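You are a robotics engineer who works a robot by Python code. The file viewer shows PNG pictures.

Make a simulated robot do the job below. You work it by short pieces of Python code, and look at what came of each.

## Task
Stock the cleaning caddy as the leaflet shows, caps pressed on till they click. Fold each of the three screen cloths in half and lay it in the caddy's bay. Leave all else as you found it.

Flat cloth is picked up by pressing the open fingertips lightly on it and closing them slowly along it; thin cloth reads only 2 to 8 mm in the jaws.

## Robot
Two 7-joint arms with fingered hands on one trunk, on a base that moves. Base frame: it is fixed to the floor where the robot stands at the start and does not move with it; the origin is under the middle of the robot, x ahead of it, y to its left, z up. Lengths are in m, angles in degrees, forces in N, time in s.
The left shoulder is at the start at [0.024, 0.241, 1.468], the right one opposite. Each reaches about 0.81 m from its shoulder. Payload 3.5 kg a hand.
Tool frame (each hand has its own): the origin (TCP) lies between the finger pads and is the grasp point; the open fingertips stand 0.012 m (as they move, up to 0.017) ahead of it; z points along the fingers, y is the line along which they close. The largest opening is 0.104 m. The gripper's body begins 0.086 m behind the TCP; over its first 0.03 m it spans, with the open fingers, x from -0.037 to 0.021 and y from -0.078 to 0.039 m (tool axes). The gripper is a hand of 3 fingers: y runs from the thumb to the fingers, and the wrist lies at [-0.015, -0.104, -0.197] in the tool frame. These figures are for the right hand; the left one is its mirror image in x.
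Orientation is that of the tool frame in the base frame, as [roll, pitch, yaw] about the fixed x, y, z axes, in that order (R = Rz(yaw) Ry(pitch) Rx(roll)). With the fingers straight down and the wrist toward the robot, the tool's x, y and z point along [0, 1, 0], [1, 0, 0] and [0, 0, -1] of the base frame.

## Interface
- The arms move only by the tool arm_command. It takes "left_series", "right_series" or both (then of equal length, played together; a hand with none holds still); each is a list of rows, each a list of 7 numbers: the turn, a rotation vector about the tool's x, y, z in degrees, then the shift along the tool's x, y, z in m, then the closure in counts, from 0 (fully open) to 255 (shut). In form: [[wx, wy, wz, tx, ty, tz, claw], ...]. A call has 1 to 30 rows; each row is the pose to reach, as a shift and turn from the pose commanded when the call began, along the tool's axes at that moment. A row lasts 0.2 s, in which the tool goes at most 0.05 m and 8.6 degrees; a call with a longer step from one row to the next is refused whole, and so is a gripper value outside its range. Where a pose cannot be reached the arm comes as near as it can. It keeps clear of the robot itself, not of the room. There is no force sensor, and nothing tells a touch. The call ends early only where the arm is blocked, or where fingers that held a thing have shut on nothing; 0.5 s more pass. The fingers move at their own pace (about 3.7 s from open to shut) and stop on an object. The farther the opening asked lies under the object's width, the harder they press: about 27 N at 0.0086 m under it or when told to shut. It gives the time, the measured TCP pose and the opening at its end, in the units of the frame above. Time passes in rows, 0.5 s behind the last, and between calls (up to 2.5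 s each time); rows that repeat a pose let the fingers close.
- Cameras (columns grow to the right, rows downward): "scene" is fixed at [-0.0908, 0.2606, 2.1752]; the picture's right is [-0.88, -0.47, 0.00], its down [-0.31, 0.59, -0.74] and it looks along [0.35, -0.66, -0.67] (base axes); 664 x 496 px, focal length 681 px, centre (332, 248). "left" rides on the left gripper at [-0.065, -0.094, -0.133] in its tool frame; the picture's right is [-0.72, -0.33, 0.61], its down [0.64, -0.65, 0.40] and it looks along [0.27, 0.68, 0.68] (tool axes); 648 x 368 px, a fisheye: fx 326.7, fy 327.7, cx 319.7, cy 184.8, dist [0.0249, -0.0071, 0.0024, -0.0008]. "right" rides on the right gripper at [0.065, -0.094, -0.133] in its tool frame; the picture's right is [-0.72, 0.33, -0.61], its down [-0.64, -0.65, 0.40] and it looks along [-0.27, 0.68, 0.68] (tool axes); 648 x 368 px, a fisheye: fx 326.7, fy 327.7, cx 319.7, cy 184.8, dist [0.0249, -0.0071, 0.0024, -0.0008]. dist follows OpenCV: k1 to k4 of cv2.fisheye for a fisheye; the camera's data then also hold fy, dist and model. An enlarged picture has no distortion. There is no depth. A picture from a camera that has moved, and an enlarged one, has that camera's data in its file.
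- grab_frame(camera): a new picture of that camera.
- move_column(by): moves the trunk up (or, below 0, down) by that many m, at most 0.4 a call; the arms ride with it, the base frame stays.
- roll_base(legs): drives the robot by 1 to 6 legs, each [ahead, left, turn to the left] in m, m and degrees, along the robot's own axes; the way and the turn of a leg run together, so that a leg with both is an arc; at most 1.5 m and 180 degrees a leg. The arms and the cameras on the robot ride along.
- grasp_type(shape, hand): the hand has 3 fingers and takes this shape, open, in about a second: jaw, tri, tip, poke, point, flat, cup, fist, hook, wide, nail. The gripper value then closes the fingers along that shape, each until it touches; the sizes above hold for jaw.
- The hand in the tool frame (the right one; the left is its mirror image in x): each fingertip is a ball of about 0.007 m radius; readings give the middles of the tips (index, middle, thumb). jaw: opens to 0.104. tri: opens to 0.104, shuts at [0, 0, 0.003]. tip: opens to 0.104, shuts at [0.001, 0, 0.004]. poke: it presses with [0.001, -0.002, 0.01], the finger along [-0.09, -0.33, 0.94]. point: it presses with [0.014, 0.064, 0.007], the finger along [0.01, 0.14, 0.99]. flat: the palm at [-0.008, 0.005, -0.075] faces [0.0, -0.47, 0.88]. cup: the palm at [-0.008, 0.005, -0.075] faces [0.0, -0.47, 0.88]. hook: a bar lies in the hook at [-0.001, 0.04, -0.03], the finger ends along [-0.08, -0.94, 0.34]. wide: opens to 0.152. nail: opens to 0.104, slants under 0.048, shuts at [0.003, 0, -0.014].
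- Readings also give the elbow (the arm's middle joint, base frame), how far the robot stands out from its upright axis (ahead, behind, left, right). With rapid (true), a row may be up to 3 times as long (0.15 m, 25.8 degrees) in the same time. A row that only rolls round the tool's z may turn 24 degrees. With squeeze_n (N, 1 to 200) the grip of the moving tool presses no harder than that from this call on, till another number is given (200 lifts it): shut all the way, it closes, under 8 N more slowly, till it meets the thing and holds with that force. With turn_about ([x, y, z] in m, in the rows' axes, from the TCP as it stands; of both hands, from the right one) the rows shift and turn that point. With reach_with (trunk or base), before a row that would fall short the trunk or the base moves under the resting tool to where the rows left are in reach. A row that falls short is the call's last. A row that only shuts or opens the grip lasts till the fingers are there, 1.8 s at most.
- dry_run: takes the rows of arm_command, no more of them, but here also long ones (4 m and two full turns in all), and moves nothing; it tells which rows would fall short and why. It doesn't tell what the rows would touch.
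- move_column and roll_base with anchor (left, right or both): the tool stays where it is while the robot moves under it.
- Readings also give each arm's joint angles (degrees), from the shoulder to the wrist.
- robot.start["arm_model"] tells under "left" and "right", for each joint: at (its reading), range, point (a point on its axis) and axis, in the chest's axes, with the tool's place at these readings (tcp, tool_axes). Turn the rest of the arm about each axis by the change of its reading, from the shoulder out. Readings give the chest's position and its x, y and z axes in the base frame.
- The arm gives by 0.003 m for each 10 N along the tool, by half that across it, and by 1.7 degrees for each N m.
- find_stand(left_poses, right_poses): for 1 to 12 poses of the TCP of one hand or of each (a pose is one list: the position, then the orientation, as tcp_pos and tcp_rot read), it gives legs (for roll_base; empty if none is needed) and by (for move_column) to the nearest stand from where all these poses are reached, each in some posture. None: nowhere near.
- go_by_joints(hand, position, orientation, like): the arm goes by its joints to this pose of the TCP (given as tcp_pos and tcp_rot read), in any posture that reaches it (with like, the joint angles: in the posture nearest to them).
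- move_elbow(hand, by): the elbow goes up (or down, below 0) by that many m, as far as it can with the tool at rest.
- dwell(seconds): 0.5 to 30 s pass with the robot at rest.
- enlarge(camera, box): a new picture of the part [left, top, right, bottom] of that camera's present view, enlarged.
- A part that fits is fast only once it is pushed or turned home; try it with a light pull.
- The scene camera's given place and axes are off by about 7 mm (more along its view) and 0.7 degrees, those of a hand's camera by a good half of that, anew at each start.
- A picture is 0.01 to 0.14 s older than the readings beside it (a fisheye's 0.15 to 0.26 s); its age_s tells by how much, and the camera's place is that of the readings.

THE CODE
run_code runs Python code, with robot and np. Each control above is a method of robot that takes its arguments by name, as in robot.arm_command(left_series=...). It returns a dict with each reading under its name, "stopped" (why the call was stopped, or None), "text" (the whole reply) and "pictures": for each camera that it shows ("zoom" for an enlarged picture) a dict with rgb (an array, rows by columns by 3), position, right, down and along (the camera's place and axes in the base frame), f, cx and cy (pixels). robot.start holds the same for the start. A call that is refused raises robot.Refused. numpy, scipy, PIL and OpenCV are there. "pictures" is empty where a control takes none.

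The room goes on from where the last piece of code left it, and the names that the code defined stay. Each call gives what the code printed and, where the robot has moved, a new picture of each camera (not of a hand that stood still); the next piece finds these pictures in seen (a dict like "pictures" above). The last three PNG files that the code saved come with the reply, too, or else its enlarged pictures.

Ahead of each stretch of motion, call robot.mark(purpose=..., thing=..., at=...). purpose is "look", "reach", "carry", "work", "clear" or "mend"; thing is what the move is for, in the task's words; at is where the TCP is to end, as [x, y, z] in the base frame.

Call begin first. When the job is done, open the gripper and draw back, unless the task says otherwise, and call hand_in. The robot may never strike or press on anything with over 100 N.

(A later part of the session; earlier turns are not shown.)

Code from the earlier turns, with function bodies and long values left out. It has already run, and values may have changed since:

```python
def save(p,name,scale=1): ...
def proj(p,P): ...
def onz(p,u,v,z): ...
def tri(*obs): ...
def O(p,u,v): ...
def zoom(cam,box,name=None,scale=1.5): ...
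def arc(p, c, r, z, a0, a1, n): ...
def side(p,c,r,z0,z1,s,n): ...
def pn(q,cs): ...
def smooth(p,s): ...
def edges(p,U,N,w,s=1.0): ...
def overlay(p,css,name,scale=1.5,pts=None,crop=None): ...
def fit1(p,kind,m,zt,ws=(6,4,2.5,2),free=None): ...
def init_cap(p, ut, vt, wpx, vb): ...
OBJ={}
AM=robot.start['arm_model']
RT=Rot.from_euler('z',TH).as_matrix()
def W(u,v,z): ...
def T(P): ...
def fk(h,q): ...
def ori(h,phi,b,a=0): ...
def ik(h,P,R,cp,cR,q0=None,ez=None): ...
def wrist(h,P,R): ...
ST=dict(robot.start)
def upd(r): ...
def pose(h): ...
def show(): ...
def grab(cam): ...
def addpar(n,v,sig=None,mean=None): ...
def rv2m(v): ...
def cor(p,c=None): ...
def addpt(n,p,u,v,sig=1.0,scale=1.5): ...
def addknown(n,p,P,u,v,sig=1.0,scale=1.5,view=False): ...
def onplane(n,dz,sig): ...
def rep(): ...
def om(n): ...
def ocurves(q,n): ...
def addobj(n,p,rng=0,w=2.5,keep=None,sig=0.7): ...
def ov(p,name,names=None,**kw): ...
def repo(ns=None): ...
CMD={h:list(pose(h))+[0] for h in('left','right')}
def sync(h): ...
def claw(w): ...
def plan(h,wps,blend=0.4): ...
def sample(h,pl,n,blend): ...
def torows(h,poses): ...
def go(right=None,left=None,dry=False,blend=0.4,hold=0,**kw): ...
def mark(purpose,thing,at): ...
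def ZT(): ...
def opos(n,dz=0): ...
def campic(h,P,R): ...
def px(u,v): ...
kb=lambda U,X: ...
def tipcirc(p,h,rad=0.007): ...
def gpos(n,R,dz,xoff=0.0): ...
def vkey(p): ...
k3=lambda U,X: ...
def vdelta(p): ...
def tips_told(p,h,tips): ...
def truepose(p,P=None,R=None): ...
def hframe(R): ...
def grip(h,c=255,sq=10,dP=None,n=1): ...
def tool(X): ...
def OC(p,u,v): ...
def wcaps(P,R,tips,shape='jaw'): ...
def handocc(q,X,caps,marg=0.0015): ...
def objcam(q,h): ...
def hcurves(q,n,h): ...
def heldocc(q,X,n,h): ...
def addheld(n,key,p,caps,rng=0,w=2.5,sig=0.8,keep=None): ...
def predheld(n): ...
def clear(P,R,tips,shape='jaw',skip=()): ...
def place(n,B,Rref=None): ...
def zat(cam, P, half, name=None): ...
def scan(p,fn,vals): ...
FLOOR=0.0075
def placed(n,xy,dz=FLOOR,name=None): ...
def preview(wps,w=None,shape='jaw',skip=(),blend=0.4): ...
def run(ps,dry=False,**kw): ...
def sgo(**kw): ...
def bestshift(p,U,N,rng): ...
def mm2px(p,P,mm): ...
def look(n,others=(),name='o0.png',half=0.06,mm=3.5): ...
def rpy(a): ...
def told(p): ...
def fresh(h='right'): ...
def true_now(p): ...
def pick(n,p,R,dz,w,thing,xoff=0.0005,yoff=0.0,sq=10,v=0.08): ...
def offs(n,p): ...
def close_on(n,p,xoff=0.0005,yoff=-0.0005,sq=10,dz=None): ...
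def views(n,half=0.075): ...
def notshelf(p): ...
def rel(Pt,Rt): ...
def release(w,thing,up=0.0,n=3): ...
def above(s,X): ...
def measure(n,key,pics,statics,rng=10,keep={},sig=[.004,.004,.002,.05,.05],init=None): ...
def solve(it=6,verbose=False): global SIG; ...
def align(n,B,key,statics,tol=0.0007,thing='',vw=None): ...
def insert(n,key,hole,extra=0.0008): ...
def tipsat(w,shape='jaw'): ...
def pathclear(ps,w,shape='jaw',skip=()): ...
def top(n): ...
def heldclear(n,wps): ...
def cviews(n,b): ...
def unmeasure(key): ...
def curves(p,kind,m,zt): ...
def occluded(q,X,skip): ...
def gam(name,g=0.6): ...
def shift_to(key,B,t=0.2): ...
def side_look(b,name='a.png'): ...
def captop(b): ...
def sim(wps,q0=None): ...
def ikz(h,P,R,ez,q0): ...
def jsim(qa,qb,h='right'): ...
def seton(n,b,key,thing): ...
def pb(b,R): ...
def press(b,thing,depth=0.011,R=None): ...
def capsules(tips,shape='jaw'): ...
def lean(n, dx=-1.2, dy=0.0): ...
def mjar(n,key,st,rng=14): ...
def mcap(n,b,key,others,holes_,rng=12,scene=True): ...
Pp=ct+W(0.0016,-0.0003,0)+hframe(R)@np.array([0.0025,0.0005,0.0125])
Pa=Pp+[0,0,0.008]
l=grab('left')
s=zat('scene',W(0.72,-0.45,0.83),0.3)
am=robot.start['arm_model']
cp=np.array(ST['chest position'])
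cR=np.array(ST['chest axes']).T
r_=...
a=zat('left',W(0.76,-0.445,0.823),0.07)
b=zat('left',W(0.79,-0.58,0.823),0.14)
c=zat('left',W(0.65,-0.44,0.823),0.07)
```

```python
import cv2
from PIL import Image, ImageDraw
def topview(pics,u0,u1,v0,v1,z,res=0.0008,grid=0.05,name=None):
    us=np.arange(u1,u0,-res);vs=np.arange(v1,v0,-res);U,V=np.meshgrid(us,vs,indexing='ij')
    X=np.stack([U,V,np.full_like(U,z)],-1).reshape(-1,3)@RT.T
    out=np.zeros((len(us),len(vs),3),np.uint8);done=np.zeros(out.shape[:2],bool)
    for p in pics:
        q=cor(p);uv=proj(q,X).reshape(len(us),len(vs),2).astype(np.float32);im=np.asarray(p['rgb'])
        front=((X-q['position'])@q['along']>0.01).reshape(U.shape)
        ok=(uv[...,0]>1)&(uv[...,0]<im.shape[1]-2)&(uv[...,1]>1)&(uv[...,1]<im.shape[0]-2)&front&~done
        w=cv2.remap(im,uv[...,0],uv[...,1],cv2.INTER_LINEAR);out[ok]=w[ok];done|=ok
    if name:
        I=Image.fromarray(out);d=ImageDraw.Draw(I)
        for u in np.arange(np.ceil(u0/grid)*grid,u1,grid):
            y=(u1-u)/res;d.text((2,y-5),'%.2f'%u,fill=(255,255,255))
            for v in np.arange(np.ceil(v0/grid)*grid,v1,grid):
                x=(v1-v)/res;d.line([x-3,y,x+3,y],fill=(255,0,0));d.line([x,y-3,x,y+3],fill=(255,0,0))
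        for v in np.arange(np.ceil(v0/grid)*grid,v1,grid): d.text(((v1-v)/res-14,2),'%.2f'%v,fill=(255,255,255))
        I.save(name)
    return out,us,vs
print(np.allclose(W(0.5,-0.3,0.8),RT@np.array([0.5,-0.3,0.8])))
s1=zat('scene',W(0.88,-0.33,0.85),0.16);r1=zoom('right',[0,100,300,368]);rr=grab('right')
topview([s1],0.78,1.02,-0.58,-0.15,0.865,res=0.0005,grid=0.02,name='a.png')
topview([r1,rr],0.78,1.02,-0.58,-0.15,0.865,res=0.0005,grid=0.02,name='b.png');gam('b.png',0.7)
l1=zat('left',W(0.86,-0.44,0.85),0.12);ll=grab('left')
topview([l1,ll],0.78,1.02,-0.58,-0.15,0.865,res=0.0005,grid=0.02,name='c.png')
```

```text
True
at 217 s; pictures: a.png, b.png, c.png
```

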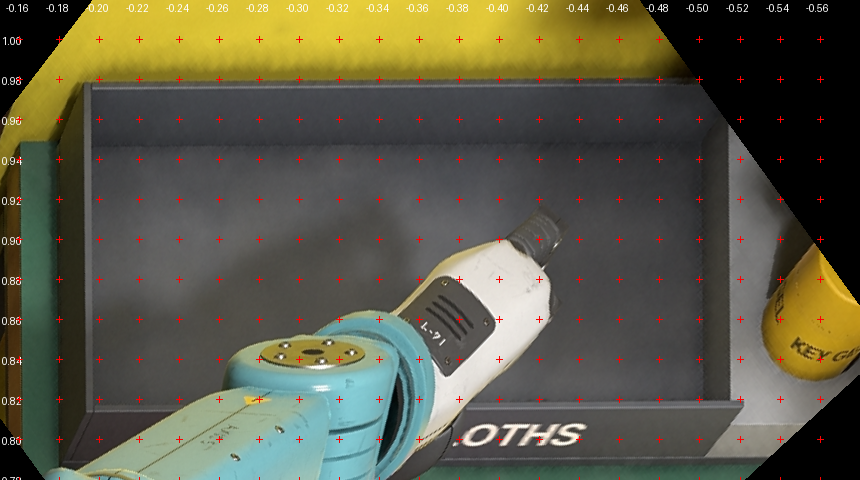

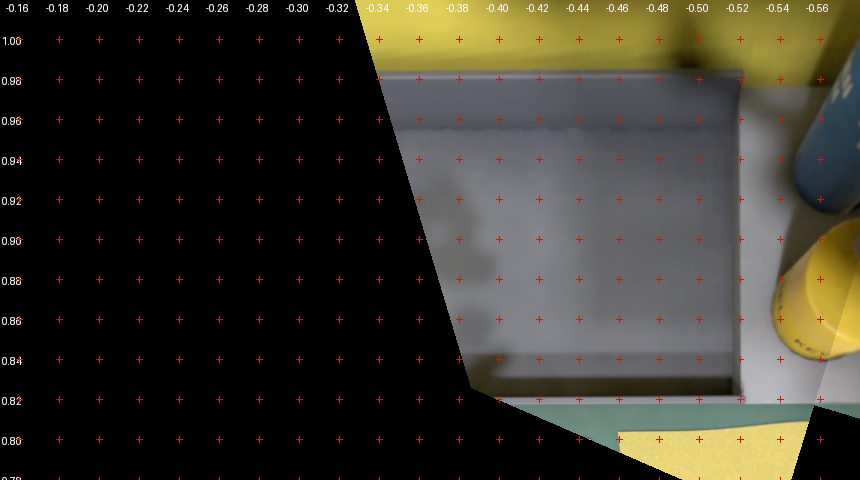

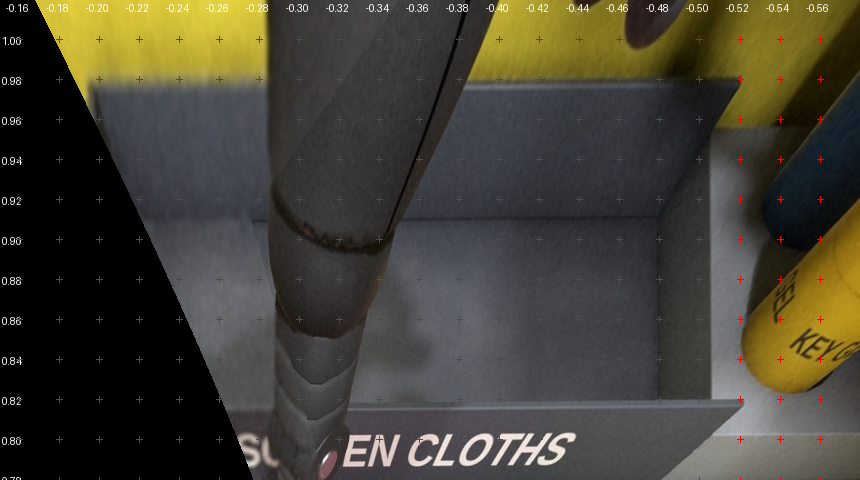

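```python
BOX={'front':([0.812,-0.524,0.8],[0.821,-0.192,0.866]),'back':([0.975,-0.524,0.8],[0.984,-0.192,0.866]),'lend':([0.812,-0.198,0.8],[0.984,-0.192,0.866]),
     'block':([0.816,-0.703,0.8],[0.984,-0.521,0.853]),'shelf':([0.72,-2,1.177],[0.99,-0.383,1.199]),'wall':([0.985,-3,0],[1.2,1,2])}
def dbox(S,b): return np.linalg.norm(np.maximum(np.maximum(np.array(b[0])-S,S-np.array(b[1])),0),axis=1)
def dseg(S,a,b):
    a=np.array(a);b=np.array(b);t=np.clip((S-a)@(b-a)/((b-a)@(b-a)),0,1);return np.linalg.norm(S-a-np.outer(t,b-a),axis=1)
def body(h,P,R,w,pts=None):
    m=np.array([1 if h=='right' else -1,1,1]);C=[(P+R@(a*m),P+R@(b*m),r) for a,b,r in capsules(tipsat(w,'jaw'),'jaw')]
    C.append((P+R@(np.array([0.065,-0.094,-0.133])*m),P+R@(np.array([0.02,-0.06,-0.155])*m),0.02))
    if pts is not None:
        C+=[(pts[2],pts[3],0.055),(pts[3],pts[5],0.052),(pts[5],pts[6],0.045)]
    return C
def clr2(h,P,R,w,pts=None):
    res={}
    for a,b,r in body(h,P,R,w,pts):
        S=T(a+np.outer(np.linspace(0,1,12),b-a))
        def put(n,d): res[n]=min(res.get(n,9),float(d.min()-r))
        for k_,bx in BOX.items(): put(k_,dbox(S,bx))
        put('table',S[:,2]-ZT())
        put('strut',dseg(S,[0.98,-0.40,1.075],[0.80,-0.40,1.175])-0.01);put('plate',dseg(S,[0.98,-0.40,1.06],[0.98,-0.40,1.175])-0.012)
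        for n in('blueC','yellowC','orangeC','brushC'):
            c=T(opos(n));H={'blueC':0.121,'yellowC':0.078,'orangeC':0.076,'brushC':0.102}[n];put(n,np.hypot(np.maximum(np.hypot(*(S[:,:2]-c[:2]).T)-om(n)[2],0),np.maximum(S[:,2]-ZT()-H,0)))
    return res
def two(u,vc,z,a,b=3,sep=0.19,**kw):
    return {h:dict(P=W(u,vc+s*sep/2,z),R=ori(h,0,b,a),**kw) for h,s in(('left',1),('right',-1))}
def split(seq): return {h:[s[h] for s in seq if h in s] for h in('left','right')}
def sim2(wps,q0=None,cmd=None,step=3,blend=0.4,dchest=np.zeros(3),quiet=False):
    cp=np.array(ST['chest position'])+dchest;cR=np.array(ST['chest axes']).T;old={h:list(CMD[h]) for h in CMD};outq={};outc={}
    if cmd: CMD.update({h:list(v) for h,v in cmd.items()})
    try:
        pls={h:plan(h,w) for h,w in wps.items() if w};n=int(np.ceil((max(p[0][-1] for p in pls.values())+blend)/0.2-1e-6))
        for h,pl in pls.items():
            ps=sample(h,pl,n,blend);q=np.array(ST[h+'_joint angles'] if q0 is None else q0[h],float);mn={};dq=0
            for i,(P,R,c) in enumerate(ps):
                q2,e,pt=ik(h,P,R,cp,cR,q);dq=max(dq,np.abs(q2-q).max());q=q2
                for k_,v in clr2(h,P,R,0.104*(1-c/255),pt).items(): mn[k_]=min(mn.get(k_,9),v)
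                if (not quiet and (i%step==0 or i==n-1)) or e>0.05: print(h[0],np.round(T(P),3),np.round(q),round(e,2),'elb',np.round(T(pt[3]),3),'ws',round(np.linalg.norm(pt[5]-pt[1]),3))
            print(h,n,'rows, max step',round(dq,1),{k_:round(v*1000) for k_,v in mn.items() if v<0.04});outq[h]=q;outc[h]=list(ps[-1])
    finally: CMD.update(old)
    return outq,outc
ZP=ZT()+0.0105
vc=-0.309
w0=claw(0.05)
g=two(0.671,vc,ZP+0.03,1,c=w0)
wps={'left':[g['left']],'right':[dict(P=W(0.83,-0.555,0.922),v=0.15),g['right']]}
q1,c1=sim2(wps)
seq=[two(0.671,vc,ZP,1,c=255),two(0.675,vc,0.93,3),two(0.72,-0.33,0.985,18),two(0.80,-0.355,0.985,35),two(0.955,-0.357,0.965,35),two(0.91,-0.357,0.915,28),two(0.862,-0.357,0.86,20)]
q2,c2=sim2(split(seq),q1,c1)
```

```text
l [ 0.757 -0.326  0.932] [  97.   75. -125.  118.   15.   -5.   61.] 0.0 elb [ 0.452 -0.053  1.221] ws 0.35
l [ 0.727 -0.286  0.908] [  94.   82. -124.  123.   15.  -17.   67.] 0.0 elb [ 0.419 -0.045  1.217] ws 0.327
l [ 0.693 -0.243  0.88 ] [  92.   86. -125.  126.   16.  -30.   74.] 0.0 elb [ 0.396 -0.041  1.215] ws 0.314
l [ 0.671 -0.214  0.862] [  91.   88. -126.  127.   18.  -37.   79.] 0.0 elb [ 0.387 -0.04   1.215] ws 0.312
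left 10 rows, max step 4.7 {'table': 28}
r [ 0.863 -0.562  0.92 ] [ 57.  -1. -63.  79.   4. -99. 102.] 0.0 elb [ 0.607 -0.785  1.056] ws 0.484
r [ 0.794 -0.521  0.909] [  53.   -3.  -70.   88.    2. -104.  101.] 0.0 elb [ 0.591 -0.775  1.039] ws 0.456
r [ 0.72  -0.451  0.881] [  51.  -10.  -80.   87.    3. -101.   94.] 0.0 elb [ 0.575 -0.74   1.033] ws 0.46
r [ 0.671 -0.404  0.862] [ 50. -16. -86.  83.   5. -97.  89.] 0.0 elb [ 0.561 -0.708  1.033] ws 0.474
right 10 rows, max step 4.0 {'front': 32, 'shelf': 21, 'table': 28, 'blueC': 31, 'yellowC': 6, 'orangeC': 33}
l [ 0.671 -0.214  0.853] [  89.   86. -127.  126.   15.  -36.   82.] 0.0 elb [ 0.393 -0.04   1.213] ws 0.317
l [ 0.677 -0.215  0.913] [  94.   94. -120.  133.   29.  -41.   68.] 0.0 elb [ 0.357 -0.038  1.221] ws 0.286
l [ 0.734 -0.239  0.982] [  98.   92. -118.  137.    9.  -43.   84.] 0.0 elb [ 0.37  -0.038  1.222] ws 0.267
l [ 0.833 -0.26   0.981] [  90.   73. -116.  121.  -19.  -46.  111.] 0.0 elb [ 0.462 -0.057  1.211] ws 0.334
l [ 0.935 -0.262  0.963] [  89.   57. -113.   97.  -15.  -37.  116.] 0.0 elb [ 0.536 -0.098  1.202] ws 0.429
l [ 0.887 -0.262  0.888] [  86.   57. -118.   98.  -10.  -36.  114.] 0.0 elb [ 0.533 -0.098  1.19 ] ws 0.425
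l [ 0.862 -0.262  0.86 ] [  84.   58. -120.   99.   -9.  -36.  114.] 0.0 elb [ 0.53  -0.097  1.184] ws 0.421
left 18 rows, max step 15.0 {'front': 1, 'wall': 34, 'table': 19}
r [ 0.671 -0.404  0.853] [ 49. -16. -86.  81.   4. -96.  89.] 0.0 elb [ 0.559 -0.709  1.031] ws 0.478
r [ 0.677 -0.405  0.913] [  54.  -17.  -83.   88.    6. -104.   87.] 0.0 elb [ 0.574 -0.705  1.049] ws 0.457
r [ 0.734 -0.429  0.982] [  62.  -12.  -85.   96.   -2. -106.   87.] 0.0 elb [ 0.605 -0.727  1.077] ws 0.432
r [ 0.833 -0.45   0.981] [ 66.  -6. -90.  86. -12. -90.  91.] 0.0 elb [ 0.622 -0.755  1.089] ws 0.465
r [ 0.935 -0.452  0.963] [ 70. -11. -87.  58.  -9. -68.  92.] 0.0 elb [ 0.625 -0.73   1.109] ws 0.535
r [ 0.887 -0.452  0.888] [ 63. -11. -88.  60.  -4. -69.  91.] 0.0 elb [ 0.61  -0.732  1.08 ] ws 0.531
r [ 0.862 -0.452  0.86 ] [ 61. -11. -88.  61.  -3. -70.  91.] 0.0 elb [ 0.602 -0.734  1.068] ws 0.529
right 18 rows, max step 9.8 {'front': 1, 'wall': 34, 'table': 19}
at 217 s; pictures: none, as the robot has not moved
```

```python
for w in(0.003,0.03,0.05):
    print(w,[(np.round(a,3).tolist(),np.round(b,3).tolist(),r) for a,b,r in capsules(tipsat(w,'jaw'),'jaw')])
for a in(0,10,20,30):
    for z in(0.85,0.86,0.87):
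        print(a,z,[(u,[round(clr2('right',W(u,-0.452,z),ori('right',0,3,a),w)['front']*1000) for w in(0.003,0.03)]) for u in(0.86,0.87,0.88)])
for a in(0,10,20,30,35):
    print(a,[(u,[round(clr2('right',W(u,-0.452,0.86),ori('right',0,3,a),w)['wall']*1000) for w in(0.003,0.03)],round(clr2('right',W(u,-0.452,0.96),ori('right',0,3,a),w)['shelf']*1000)) for u in(0.93,0.945,0.96)])
```

```text
0.003 [([0.006, 0.008, 0.004], [0.007, 0.012, -0.015], 0.008), ([0.007, 0.012, -0.015], [0.007, 0.025, -0.036], 0.0092), ([0.007, 0.025, -0.036], [0.008, 0.025, -0.08], 0.0105), ([-0.011, 0.008, 0.004], [-0.011, 0.015, -0.015], 0.008), ([-0.011, 0.015, -0.015], [-0.012, 0.029, -0.036], 0.0092), ([-0.012, 0.029, -0.036], [-0.013, 0.025, -0.08], 0.0105), ([0.0, -0.009, 0.003], [0.0, -0.025, -0.018], 0.009), ([0.0, -0.025, -0.018], [0.0, -0.038, -0.052], 0.0105), ([0.0, -0.038, -0.052], [0.0, -0.038, -0.053], 0.0135), ([0.0, -0.03, -0.064], [0.0, -0.025, -0.095], 0.016), ([0.0, 0.02, -0.09], [-0.005, -0.05, -0.13], 0.024), ([-0.018, 0.015, -0.088], [-0.018, -0.04, -0.13], 0.016)]
0.03 [([0.006, 0.022, 0.004], [0.007, 0.026, -0.015], 0.008), ([0.007, 0.026, -0.015], [0.007, 0.036, -0.036], 0.0092), ([0.007, 0.036, -0.036], [0.008, 0.025, -0.08], 0.0105), ([-0.011, 0.022, 0.004], [-0.011, 0.028, -0.015], 0.008), ([-0.011, 0.028, -0.015], [-0.012, 0.04, -0.036], 0.0092), ([-0.012, 0.04, -0.036], [-0.013, 0.025, -0.08], 0.0105), ([0.0, -0.022, 0.003], [0.0, -0.034, -0.018], 0.009), ([0.0, -0.034, -0.018], [0.0, -0.039, -0.052], 0.0105), ([0.0, -0.039, -0.052], [0.0, -0.039, -0.053], 0.0135), ([0.0, -0.031, -0.064], [0.0, -0.025, -0.095], 0.016), ([0.0, 0.02, -0.09], [-0.005, -0.05, -0.13], 0.024), ([-0.018, 0.015, -0.088], [-0.018, -0.04, -0.13], 0.016)]
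0.05 [([0.006, 0.032, 0.004], [0.007, 0.036, -0.015], 0.008), ([0.007, 0.036, -0.015], [0.007, 0.044, -0.036], 0.0092), ([0.007, 0.044, -0.036], [0.008, 0.025, -0.08], 0.0105), ([-0.011, 0.032, 0.004], [-0.011, 0.038, -0.015], 0.008), ([-0.011, 0.038, -0.015], [-0.012, 0.048, -0.036], 0.0092), ([-0.012, 0.048, -0.036], [-0.013, 0.025, -0.08], 0.0105), ([0.0, -0.032, 0.003], [0.0, -0.041, -0.018], 0.009), ([0.0, -0.041, -0.018], [0.0, -0.04, -0.052], 0.0105), ([0.0, -0.04, -0.052], [0.0, -0.04, -0.053], 0.0135), ([0.0, -0.032, -0.064], [0.0, -0.025, -0.095], 0.016), ([0.0, 0.02, -0.09], [-0.005, -0.05, -0.13], 0.024), ([-0.018, 0.015, -0.088], [-0.018, -0.04, -0.13], 0.016)]
0 0.85 [(0.86, [4, -5]), (0.87, [13, 5]), (0.88, [22, 14])]
0 0.86 [(0.86, [8, 1]), (0.87, [17, 9]), (0.88, [26, 17])]
0 0.87 [(0.86, [16, 6]), (0.87, [22, 15]), (0.88, [30, 23])]
10 0.85 [(0.86, [-2, -9]), (0.87, [7, 0]), (0.88, [15, 9])]
10 0.86 [(0.86, [3, -4]), (0.87, [12, 3]), (0.88, [20, 13])]
10 0.87 [(0.86, [10, 3]), (0.87, [17, 10]), (0.88, [26, 17])]
20 0.85 [(0.86, [-8, -10]), (0.87, [-1, -6]), (0.88, [7, 3])]
20 0.86 [(0.86, [-1, -10]), (0.87, [6, -1]), (0.88, [13, 7])]
20 0.87 [(0.86, [5, -1]), (0.87, [13, 4]), (0.88, [20, 12])]
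30 0.85 [(0.86, [-10, -10]), (0.87, [-9, -10]), (0.88, [-4, -5])]
30 0.86 [(0.86, [-7, -10]), (0.87, [-1, -7]), (0.88, [5, 1])]
30 0.87 [(0.86, [1, -8]), (0.87, [7, -1]), (0.88, [13, 7])]
0 [(0.93, [11, 5], 41), (0.945, [-4, -10], 41), (0.96, [-19, -19], 41)]
10 [(0.93, [22, 12], 54), (0.945, [7, -3], 54), (0.96, [-8, -10], 54)]
20 [(0.93, [30, 19], 71), (0.945, [15, 4], 71), (0.96, [0, -10], 71)]
30 [(0.93, [37, 26], 92), (0.945, [22, 11], 92), (0.96, [7, -4], 92)]
35 [(0.93, [38, 27], 104), (0.945, [23, 12], 104), (0.96, [8, -3], 104)]
at 217 s; pictures: none, as the robot has not moved
```

```python
def mutual(wps,blend=0.4):
    pls={h:plan(h,w) for h,w in wps.items()};n=int(np.ceil((max(p[0][-1] for p in pls.values())+blend)/0.2-1e-6));ps={h:sample(h,p,n,blend) for h,p in pls.items()}
    cp=np.array(ST['chest position']);cR=np.array(ST['chest axes']).T;q={h:np.array(ST[h+'_joint angles'],float) for h in ps};out=[]
    for i in range(n):
        B={}
        for h in ps:
            P,R,c=ps[h][i];q[h],e,pt=ik(h,P,R,cp,cR,q[h]);B[h]=body(h,P,R,0.104*(1-c/255),pt)
        out.append(round(1000*min(dseg(a+np.outer(np.linspace(0,1,12),b-a),a2,b2+1e-6).min()-r-r2 for a,b,r in B['left'] for a2,b2,r2 in B['right'])))
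    print('between the arms mm',out)
g=two(0.671,vc,ZP+0.025,1,c=w0)
wps={'left':[dict(g['left'],t=1.6),dict(t=0.4)],'right':[dict(P=W(0.825,-0.55,0.922),t=0.45,c=230),dict(g['right'],t=1.55)]}
mutual(wps);sim2(wps,quiet=True)
print(go(dry=True,**wps)['text'][:600])
s0=robot.start['pictures']['scene'] if 'pictures' in robot.start else None
s=zat('scene',W(0.67,-0.31,0.83),0.2)
topview([s],0.50,0.84,-0.50,-0.14,ZT()+0.001,res=0.0005,grid=0.02,name='a.png');
```

```text
between the arms mm [108, 120, 135, 139, 135, 133, 120, 96, 73, 52, 38, 34]
left 12 rows, max step 4.6 {'table': 23}
right 12 rows, max step 3.5 {'front': 30, 'shelf': 21, 'table': 23, 'blueC': 29, 'yellowC': 5, 'orangeC': 32}
every row is in reach
left fingertips at the last pose, as now bent (base frame): [[0.691, -0.32, 0.856], [0.695, -0.303, 0.854], [0.576, -0.297, 0.854]]
right fingertips at the last pose, as now bent (base frame): [[0.612, -0.487, 0.854], [0.609, -0.504, 0.854], [0.608, -0.495, 0.856]]
at 217 s; pictures: scene, a.png
```

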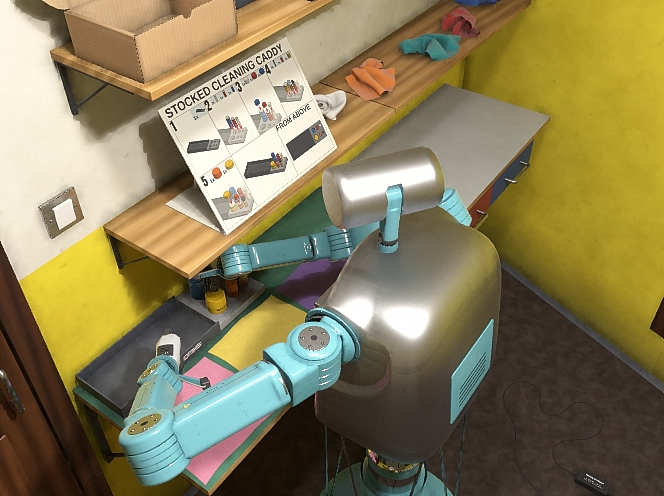

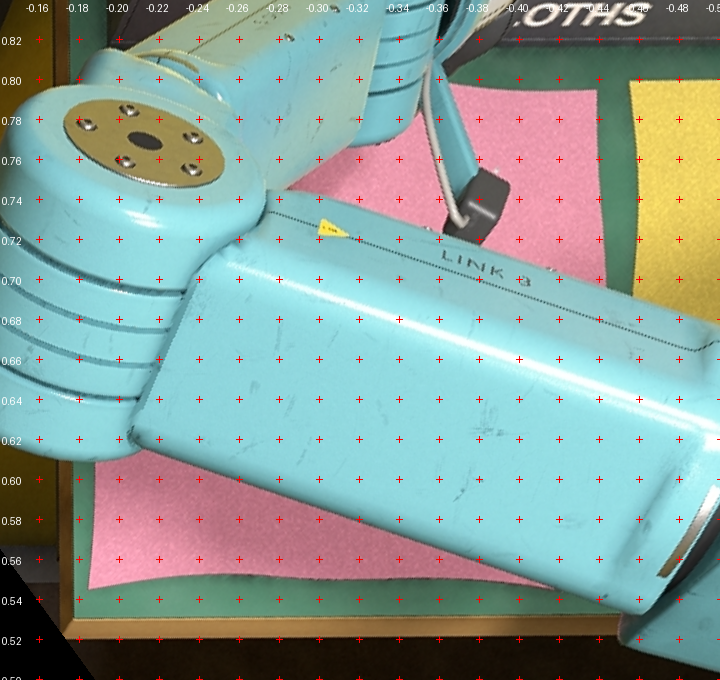

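```python
vc=-0.314;SEP=0.194;um=0.6725
g=two(um,vc,ZP+0.022,1,sep=SEP,c=w0)
wps={'left':[dict(g['left'],t=1.6),dict(t=0.4)],'right':[dict(P=W(0.825,-0.55,0.924),t=0.45,c=230),dict(g['right'],t=1.55)]}
mark('reach','pink screen cloth',two(um,vc,ZP,1,sep=SEP)['right']['P'])
go(**wps)
show();print(ST['left_fingertips'],ST['right_fingertips'])
pl_=grab('left');pr_=grab('right')
topview([pl_],0.50,0.84,-0.50,-0.14,ZT()+0.001,res=0.0005,grid=0.02,name='a.png');
topview([pr_],0.50,0.84,-0.50,-0.14,ZT()+0.001,res=0.0005,grid=0.02,name='b.png');
```

```text
NOTE ["left joints allow a turn about the tool's z of: [20.0, -120.0]", "right joints allow a turn about the tool's z of: [10.0, -90.0]"]
right at [ 0.672  -0.4117  0.8537] err mm [-0.5 -0.7 -0.4] deg [-0.1   0.1   0.05] open 0.0473 elb [ 0.5863 -0.7154  1.058 ] chest z 1.2377 t 220.3
left at [ 0.6728 -0.2177  0.8546] err mm [ 0.3 -0.7  0.5] deg [ 0.3  -0.1   0.06] open 0.0494 elb [ 0.3956 -0.0413  1.212 ] chest z 1.2377 t 220.3
left T [ 0.6728 -0.2177  0.8546] rot [178.9, 2.7, 82.0] open 0.0494 q [85.0, 85.7, -122.1, 126.0, 14.6, -37.4, 82.0] elb [ 0.3956 -0.0413  1.212 ]
right T [ 0.672  -0.4117  0.8537] rot [179.1, -2.9, 82.1] open 0.0473 q [57.7, -14.3, -93.8, 83.3, 14.7, -94.5, 97.9] elb [ 0.5863 -0.7154  1.058 ]
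t 220.3 base [0.2233, -0.6158, -6.9] chest [ 0.3414 -0.5814  1.2377] [0.44, 0.24, 0.61, 0.3]
[[-0.0068, 0.0312, 0.0042], [0.0107, 0.0317, 0.0035], [0.0, -0.033, 0.0029]] [[0.0064, 0.0325, 0.0041], [-0.0112, 0.0323, 0.0041], [-0.0004, -0.0331, 0.003]]
at 220 s; pictures: scene, right, left, a.png, b.png
```

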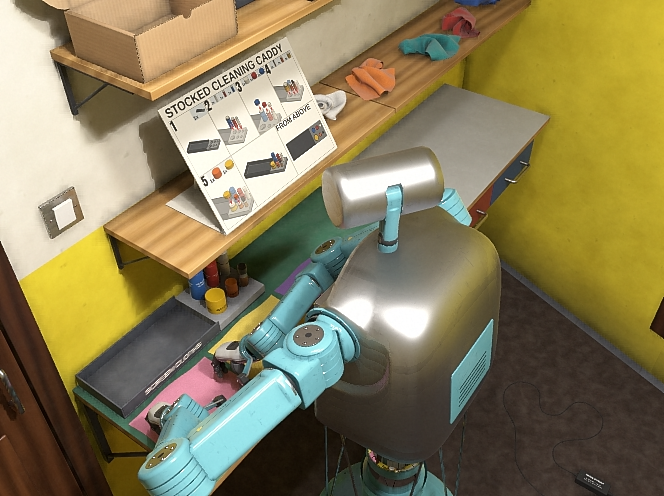

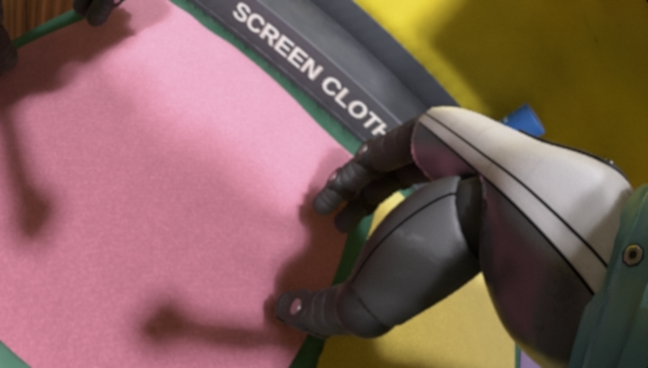

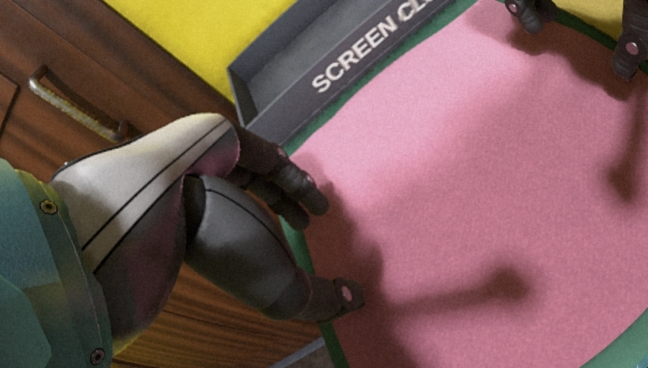

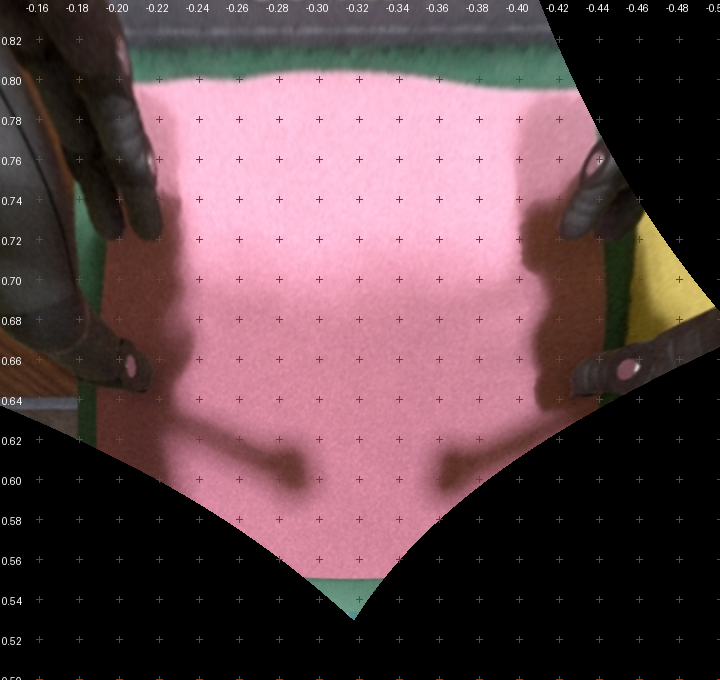

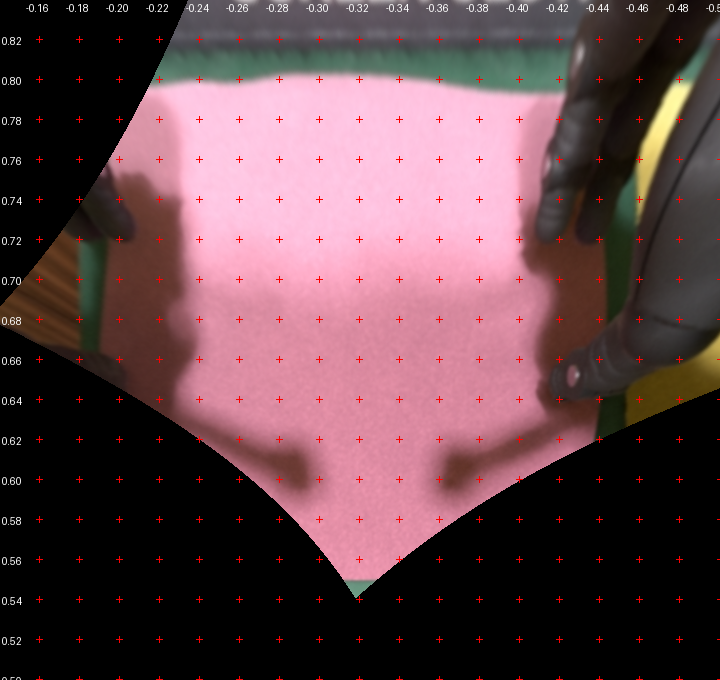

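```python
vc=-0.316;um=0.6745
def tipz(h):
    P,R=pose(h);return np.round(((P+np.array(ST[h+'_fingertips'])@R.T)[:,2]-ZT()-0.007)*1000,1)
g1=two(um,vc,ZP+0.005,1,sep=SEP,c=w0,t=0.4);g=two(um,vc,ZP-0.0005,1,sep=SEP,c=w0,t=0.3)
mark('reach','pink screen cloth',g['right']['P'])
go(**split([g1,g]),blend=0.2)
for h in('left','right'): print(h,ST[h+'_fingertips'],tipz(h))
a=zat('left',pose('right')[0],0.06);save(a,'a.png',1.2);gam('a.png',0.8)
b=zat('right',pose('left')[0]+W(0.02,0,0),0.06);save(b,'b.png',1.2);gam('b.png',0.8)
```

```text
NOTE ["left joints allow a turn about the tool's z of: [20.0, -120.0]", "right joints allow a turn about the tool's z of: [10.0, -80.0]"]
right at [ 0.6739 -0.4134  0.8326] err mm [-0.6 -0.4  1. ] deg [0.   0.1  0.05] open 0.0491 elb [ 0.5735 -0.7182  1.041 ] chest z 1.2374 t 221.8
left at [ 0.6749 -0.22    0.8331] err mm [ 0.4 -1.   1.5] deg [ 0.3  -0.1   0.06] open 0.0494 elb [ 0.4121 -0.0441  1.204 ] chest z 1.2374 t 221.8
left [[-0.0068, 0.0312, 0.0042], [0.0107, 0.0317, 0.0035], [0.0, -0.033, 0.0029]] [1.2 1.1 1. ]
right [[0.0064, 0.0325, 0.0041], [-0.0112, 0.0323, 0.0041], [0.0003, -0.0332, 0.0027]] [ 0.7 -0.2  0.8]
at 222 s; pictures: scene, right, left, a.png, b.png
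```

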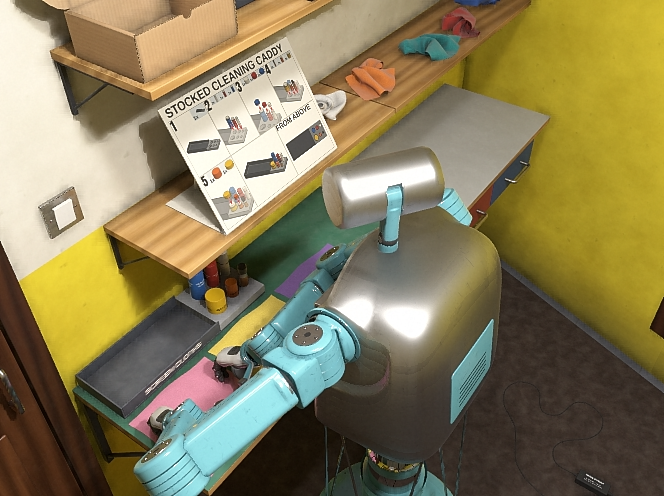

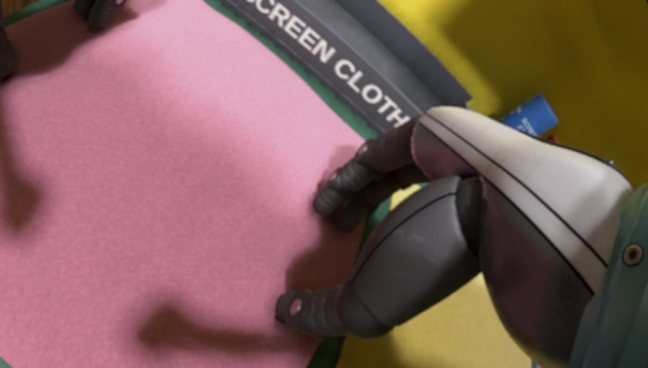

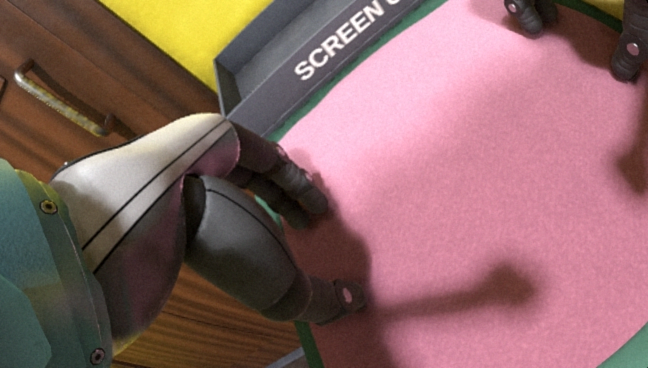

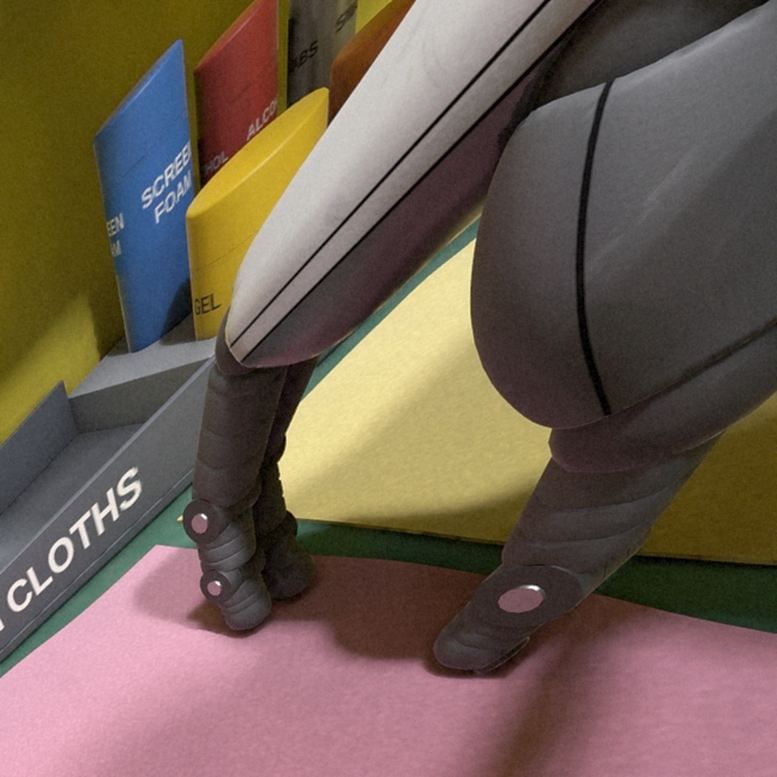

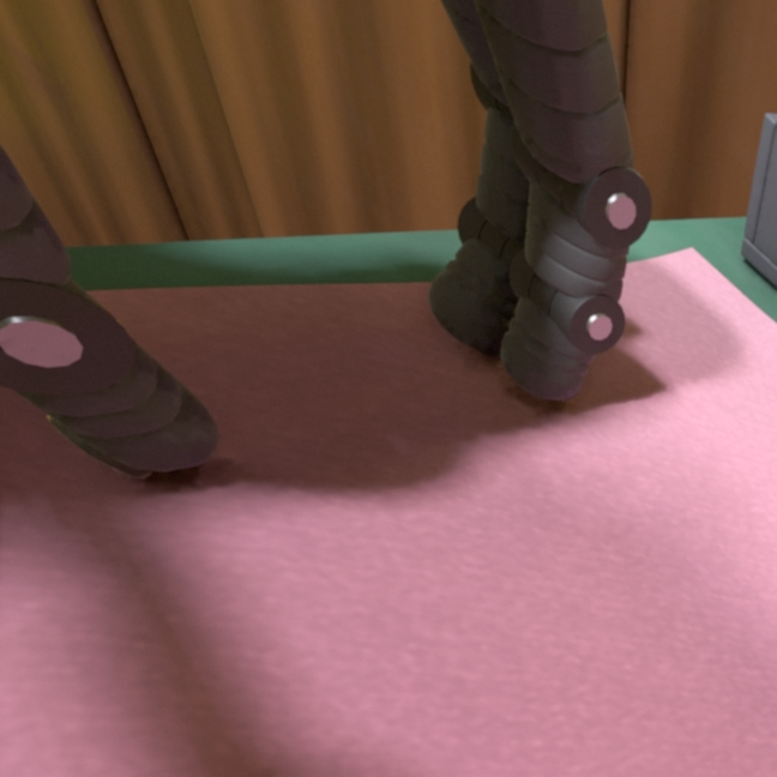

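```python
def pinch(dz=-0.0005,n=11,sq=18):
    ps={}
    for h in('left','right'):
        P,R,c=CMD[h];ps[h]=[(P+[0,0,dz],R,c+(255-c)*min(1,(i+1)/n)) for i in range(n+2)]
    run(ps,squeeze_n=sq)
    for h in('left','right'): print(h,ST[h+'_fingertips'],tipz(h))
def cross_look(du=0.0,dz=0.0,half=0.06):
    a=zat('left',pose('right')[0]+W(du,0,dz),half);save(a,'a.png',1.2);gam('a.png',0.8)
    b=zat('right',pose('left')[0]+W(du+0.01,0,dz),half);save(b,'b.png',1.2);gam('b.png',0.8)
mark('work','pink screen cloth',CMD['right'][0])
pinch()
cross_look()
```

```text
NOTE ["left joints allow a turn about the tool's z of: [20.0, -120.0]", "right joints allow a turn about the tool's z of: [10.0, -80.0]"]
left at [ 0.6744 -0.2204  0.8321] err mm [-0.1 -1.4  1. ] deg [-0.    0.2   0.04] open 0.0067 elb [ 0.4121 -0.0441  1.204 ] chest z 1.2373 t 227.1
right at [ 0.6736 -0.4125  0.8326] err mm [-0.9  0.5  1.5] deg [0.1  0.2  0.16] open 0.0111 elb [ 0.5735 -0.7182  1.041 ] chest z 1.2373 t 227.1
left [[-0.0047, 0.0101, 0.0032], [0.0102, 0.009, 0.0016], [-0.0014, -0.003, 0.0009]] [0.7 1.5 2.6]
right [[0.0063, 0.011, 0.0024], [-0.0113, 0.0128, 0.003], [0.0004, -0.005, 0.0016]] [2.1 0.6 2.4]
at 227 s; pictures: scene, right, left, a.png, b.png
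```

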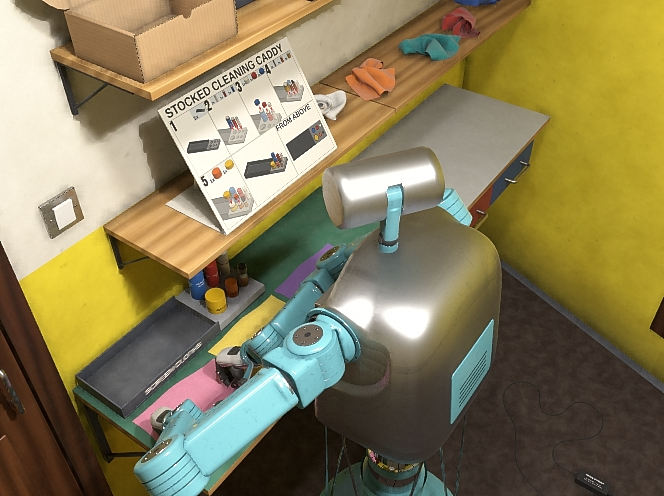

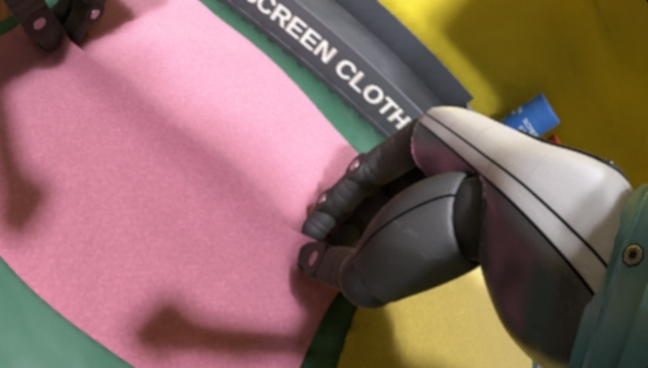

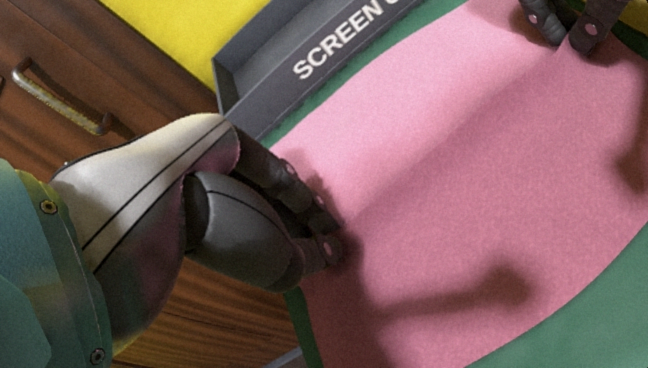

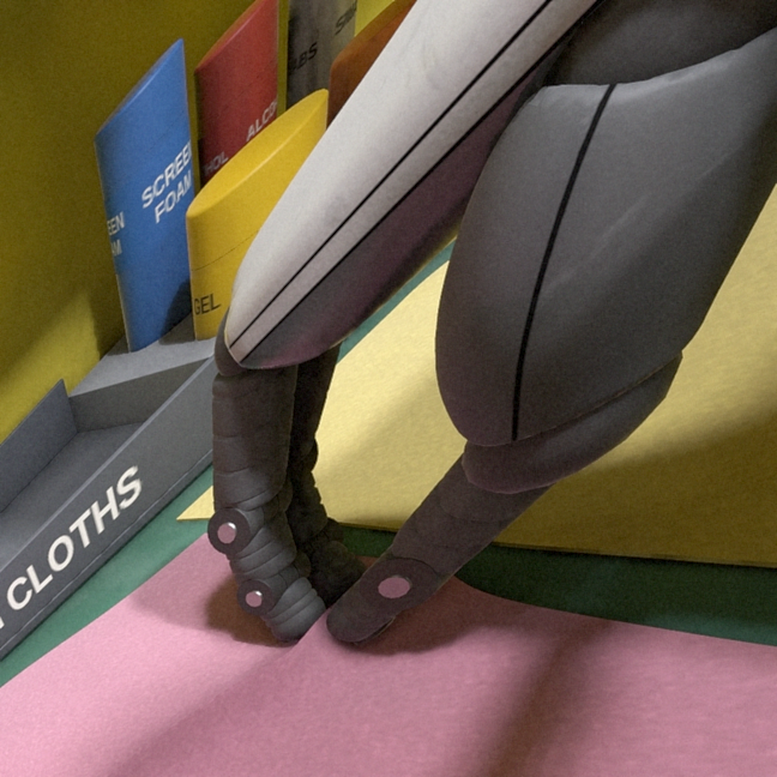

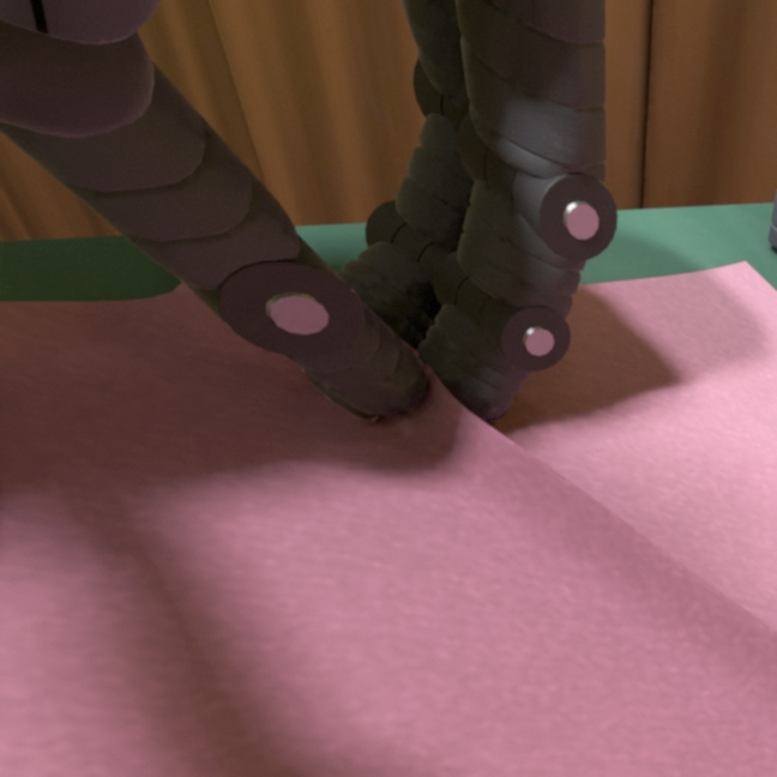

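```python
pl_=grab('left');pr_=grab('right')
topview([pl_,pr_],0.50,0.84,-0.50,-0.14,ZT()+0.001,res=0.0005,grid=0.02,name='a.png');
s=zat('scene',W(0.67,-0.31,0.83),0.2)
topview([s],0.50,0.84,-0.50,-0.14,ZT()+0.001,res=0.0005,grid=0.02,name='b.png');
c=zat('right',pose('right')[0],0.03);save(c,'c.png',1.2);gam('c.png',0.7)
fresh();print(ST['left_opening'],ST['right_opening'])
```

```text
0.0067 0.0111
at 227 s; pictures: a.png, b.png, c.png
```

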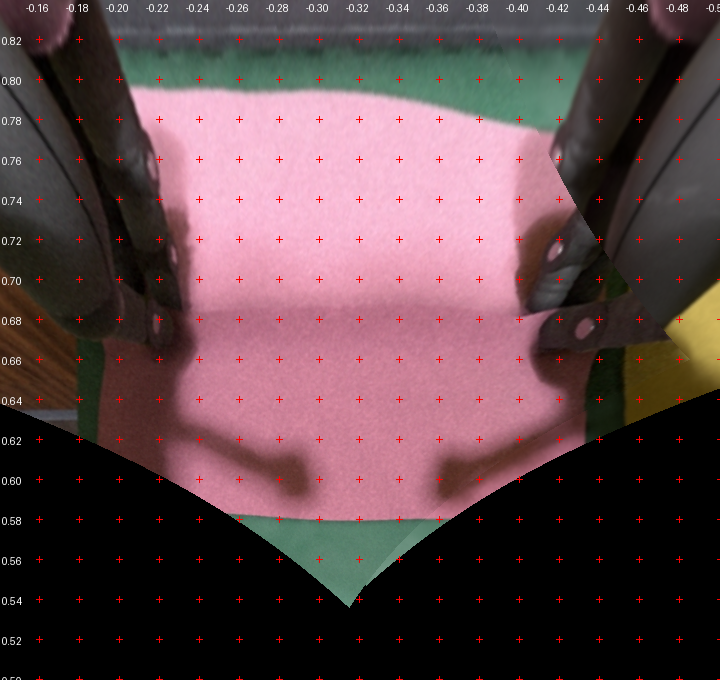

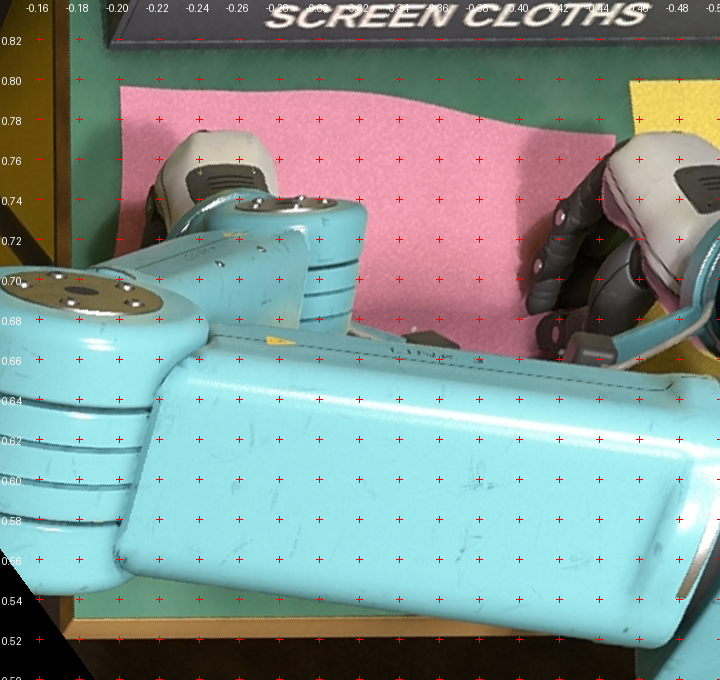

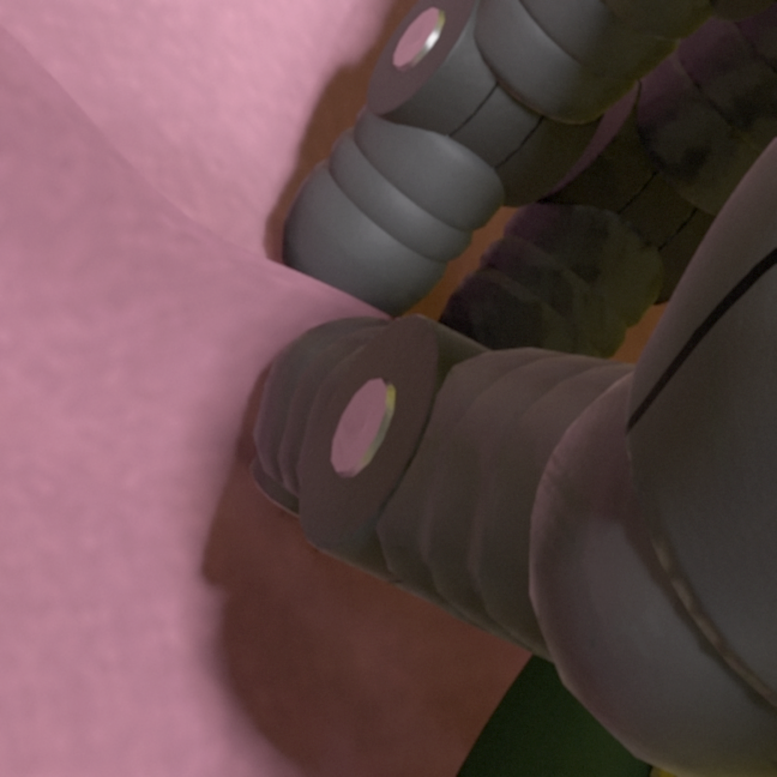

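```python
vL=T(CMD['left'][0])[1]
th=W(0.670,vL-0.00015,ZP-0.004)
def thumbpose(h,th,a,w):
    R=ori(h,0,3,a);y=-0.0078-w/2 if w>0.004 else -0.005
    return th-R@np.array([0,y,0.003]),R
ps=[]
for a,w in((4,0.008),(8,0.012),(8,0.017),(8,0.021),(8,0.021)):
    P,R=thumbpose('left',th,a,w);ps.append((P,R,claw(w)))
mark('mend','pink screen cloth',ps[-1][0])
run({'left':ps})
print(ST['left_fingertips'],tipz('left'),ST['right_opening'])
pl_=grab('left');pr_=grab('right')
topview([pl_,pr_],0.50,0.84,-0.50,-0.14,ZT()+0.001,res=0.0005,grid=0.02,name='a.png');
s=zat('scene',W(0.67,-0.31,0.83),0.2)
topview([s],0.50,0.84,-0.50,-0.14,ZT()+0.001,res=0.0005,grid=0.02,name='c.png');
b=zat('right',pose('left')[0]+W(0.01,0,0),0.06);save(b,'b.png',1.2);gam('b.png',0.8)
```

```text
NOTE ["left joints allow a turn about the tool's z of: [310.0, -120.0]"]
left at [ 0.6878 -0.2194  0.8347] err mm [ 0.1 -0.4  1.1] deg [0.37 0.01 0.02] open 0.0243 elb [ 0.4112 -0.0442  1.199 ] chest z 1.2373 t 228.6
[[-0.006, 0.0173, 0.0036], [0.0107, 0.0183, 0.0037], [-0.0005, -0.0189, 0.0021]] [5.2 4.5 1.4] 0.0111
at 229 s; pictures: scene, left, a.png, c.png, b.png
```

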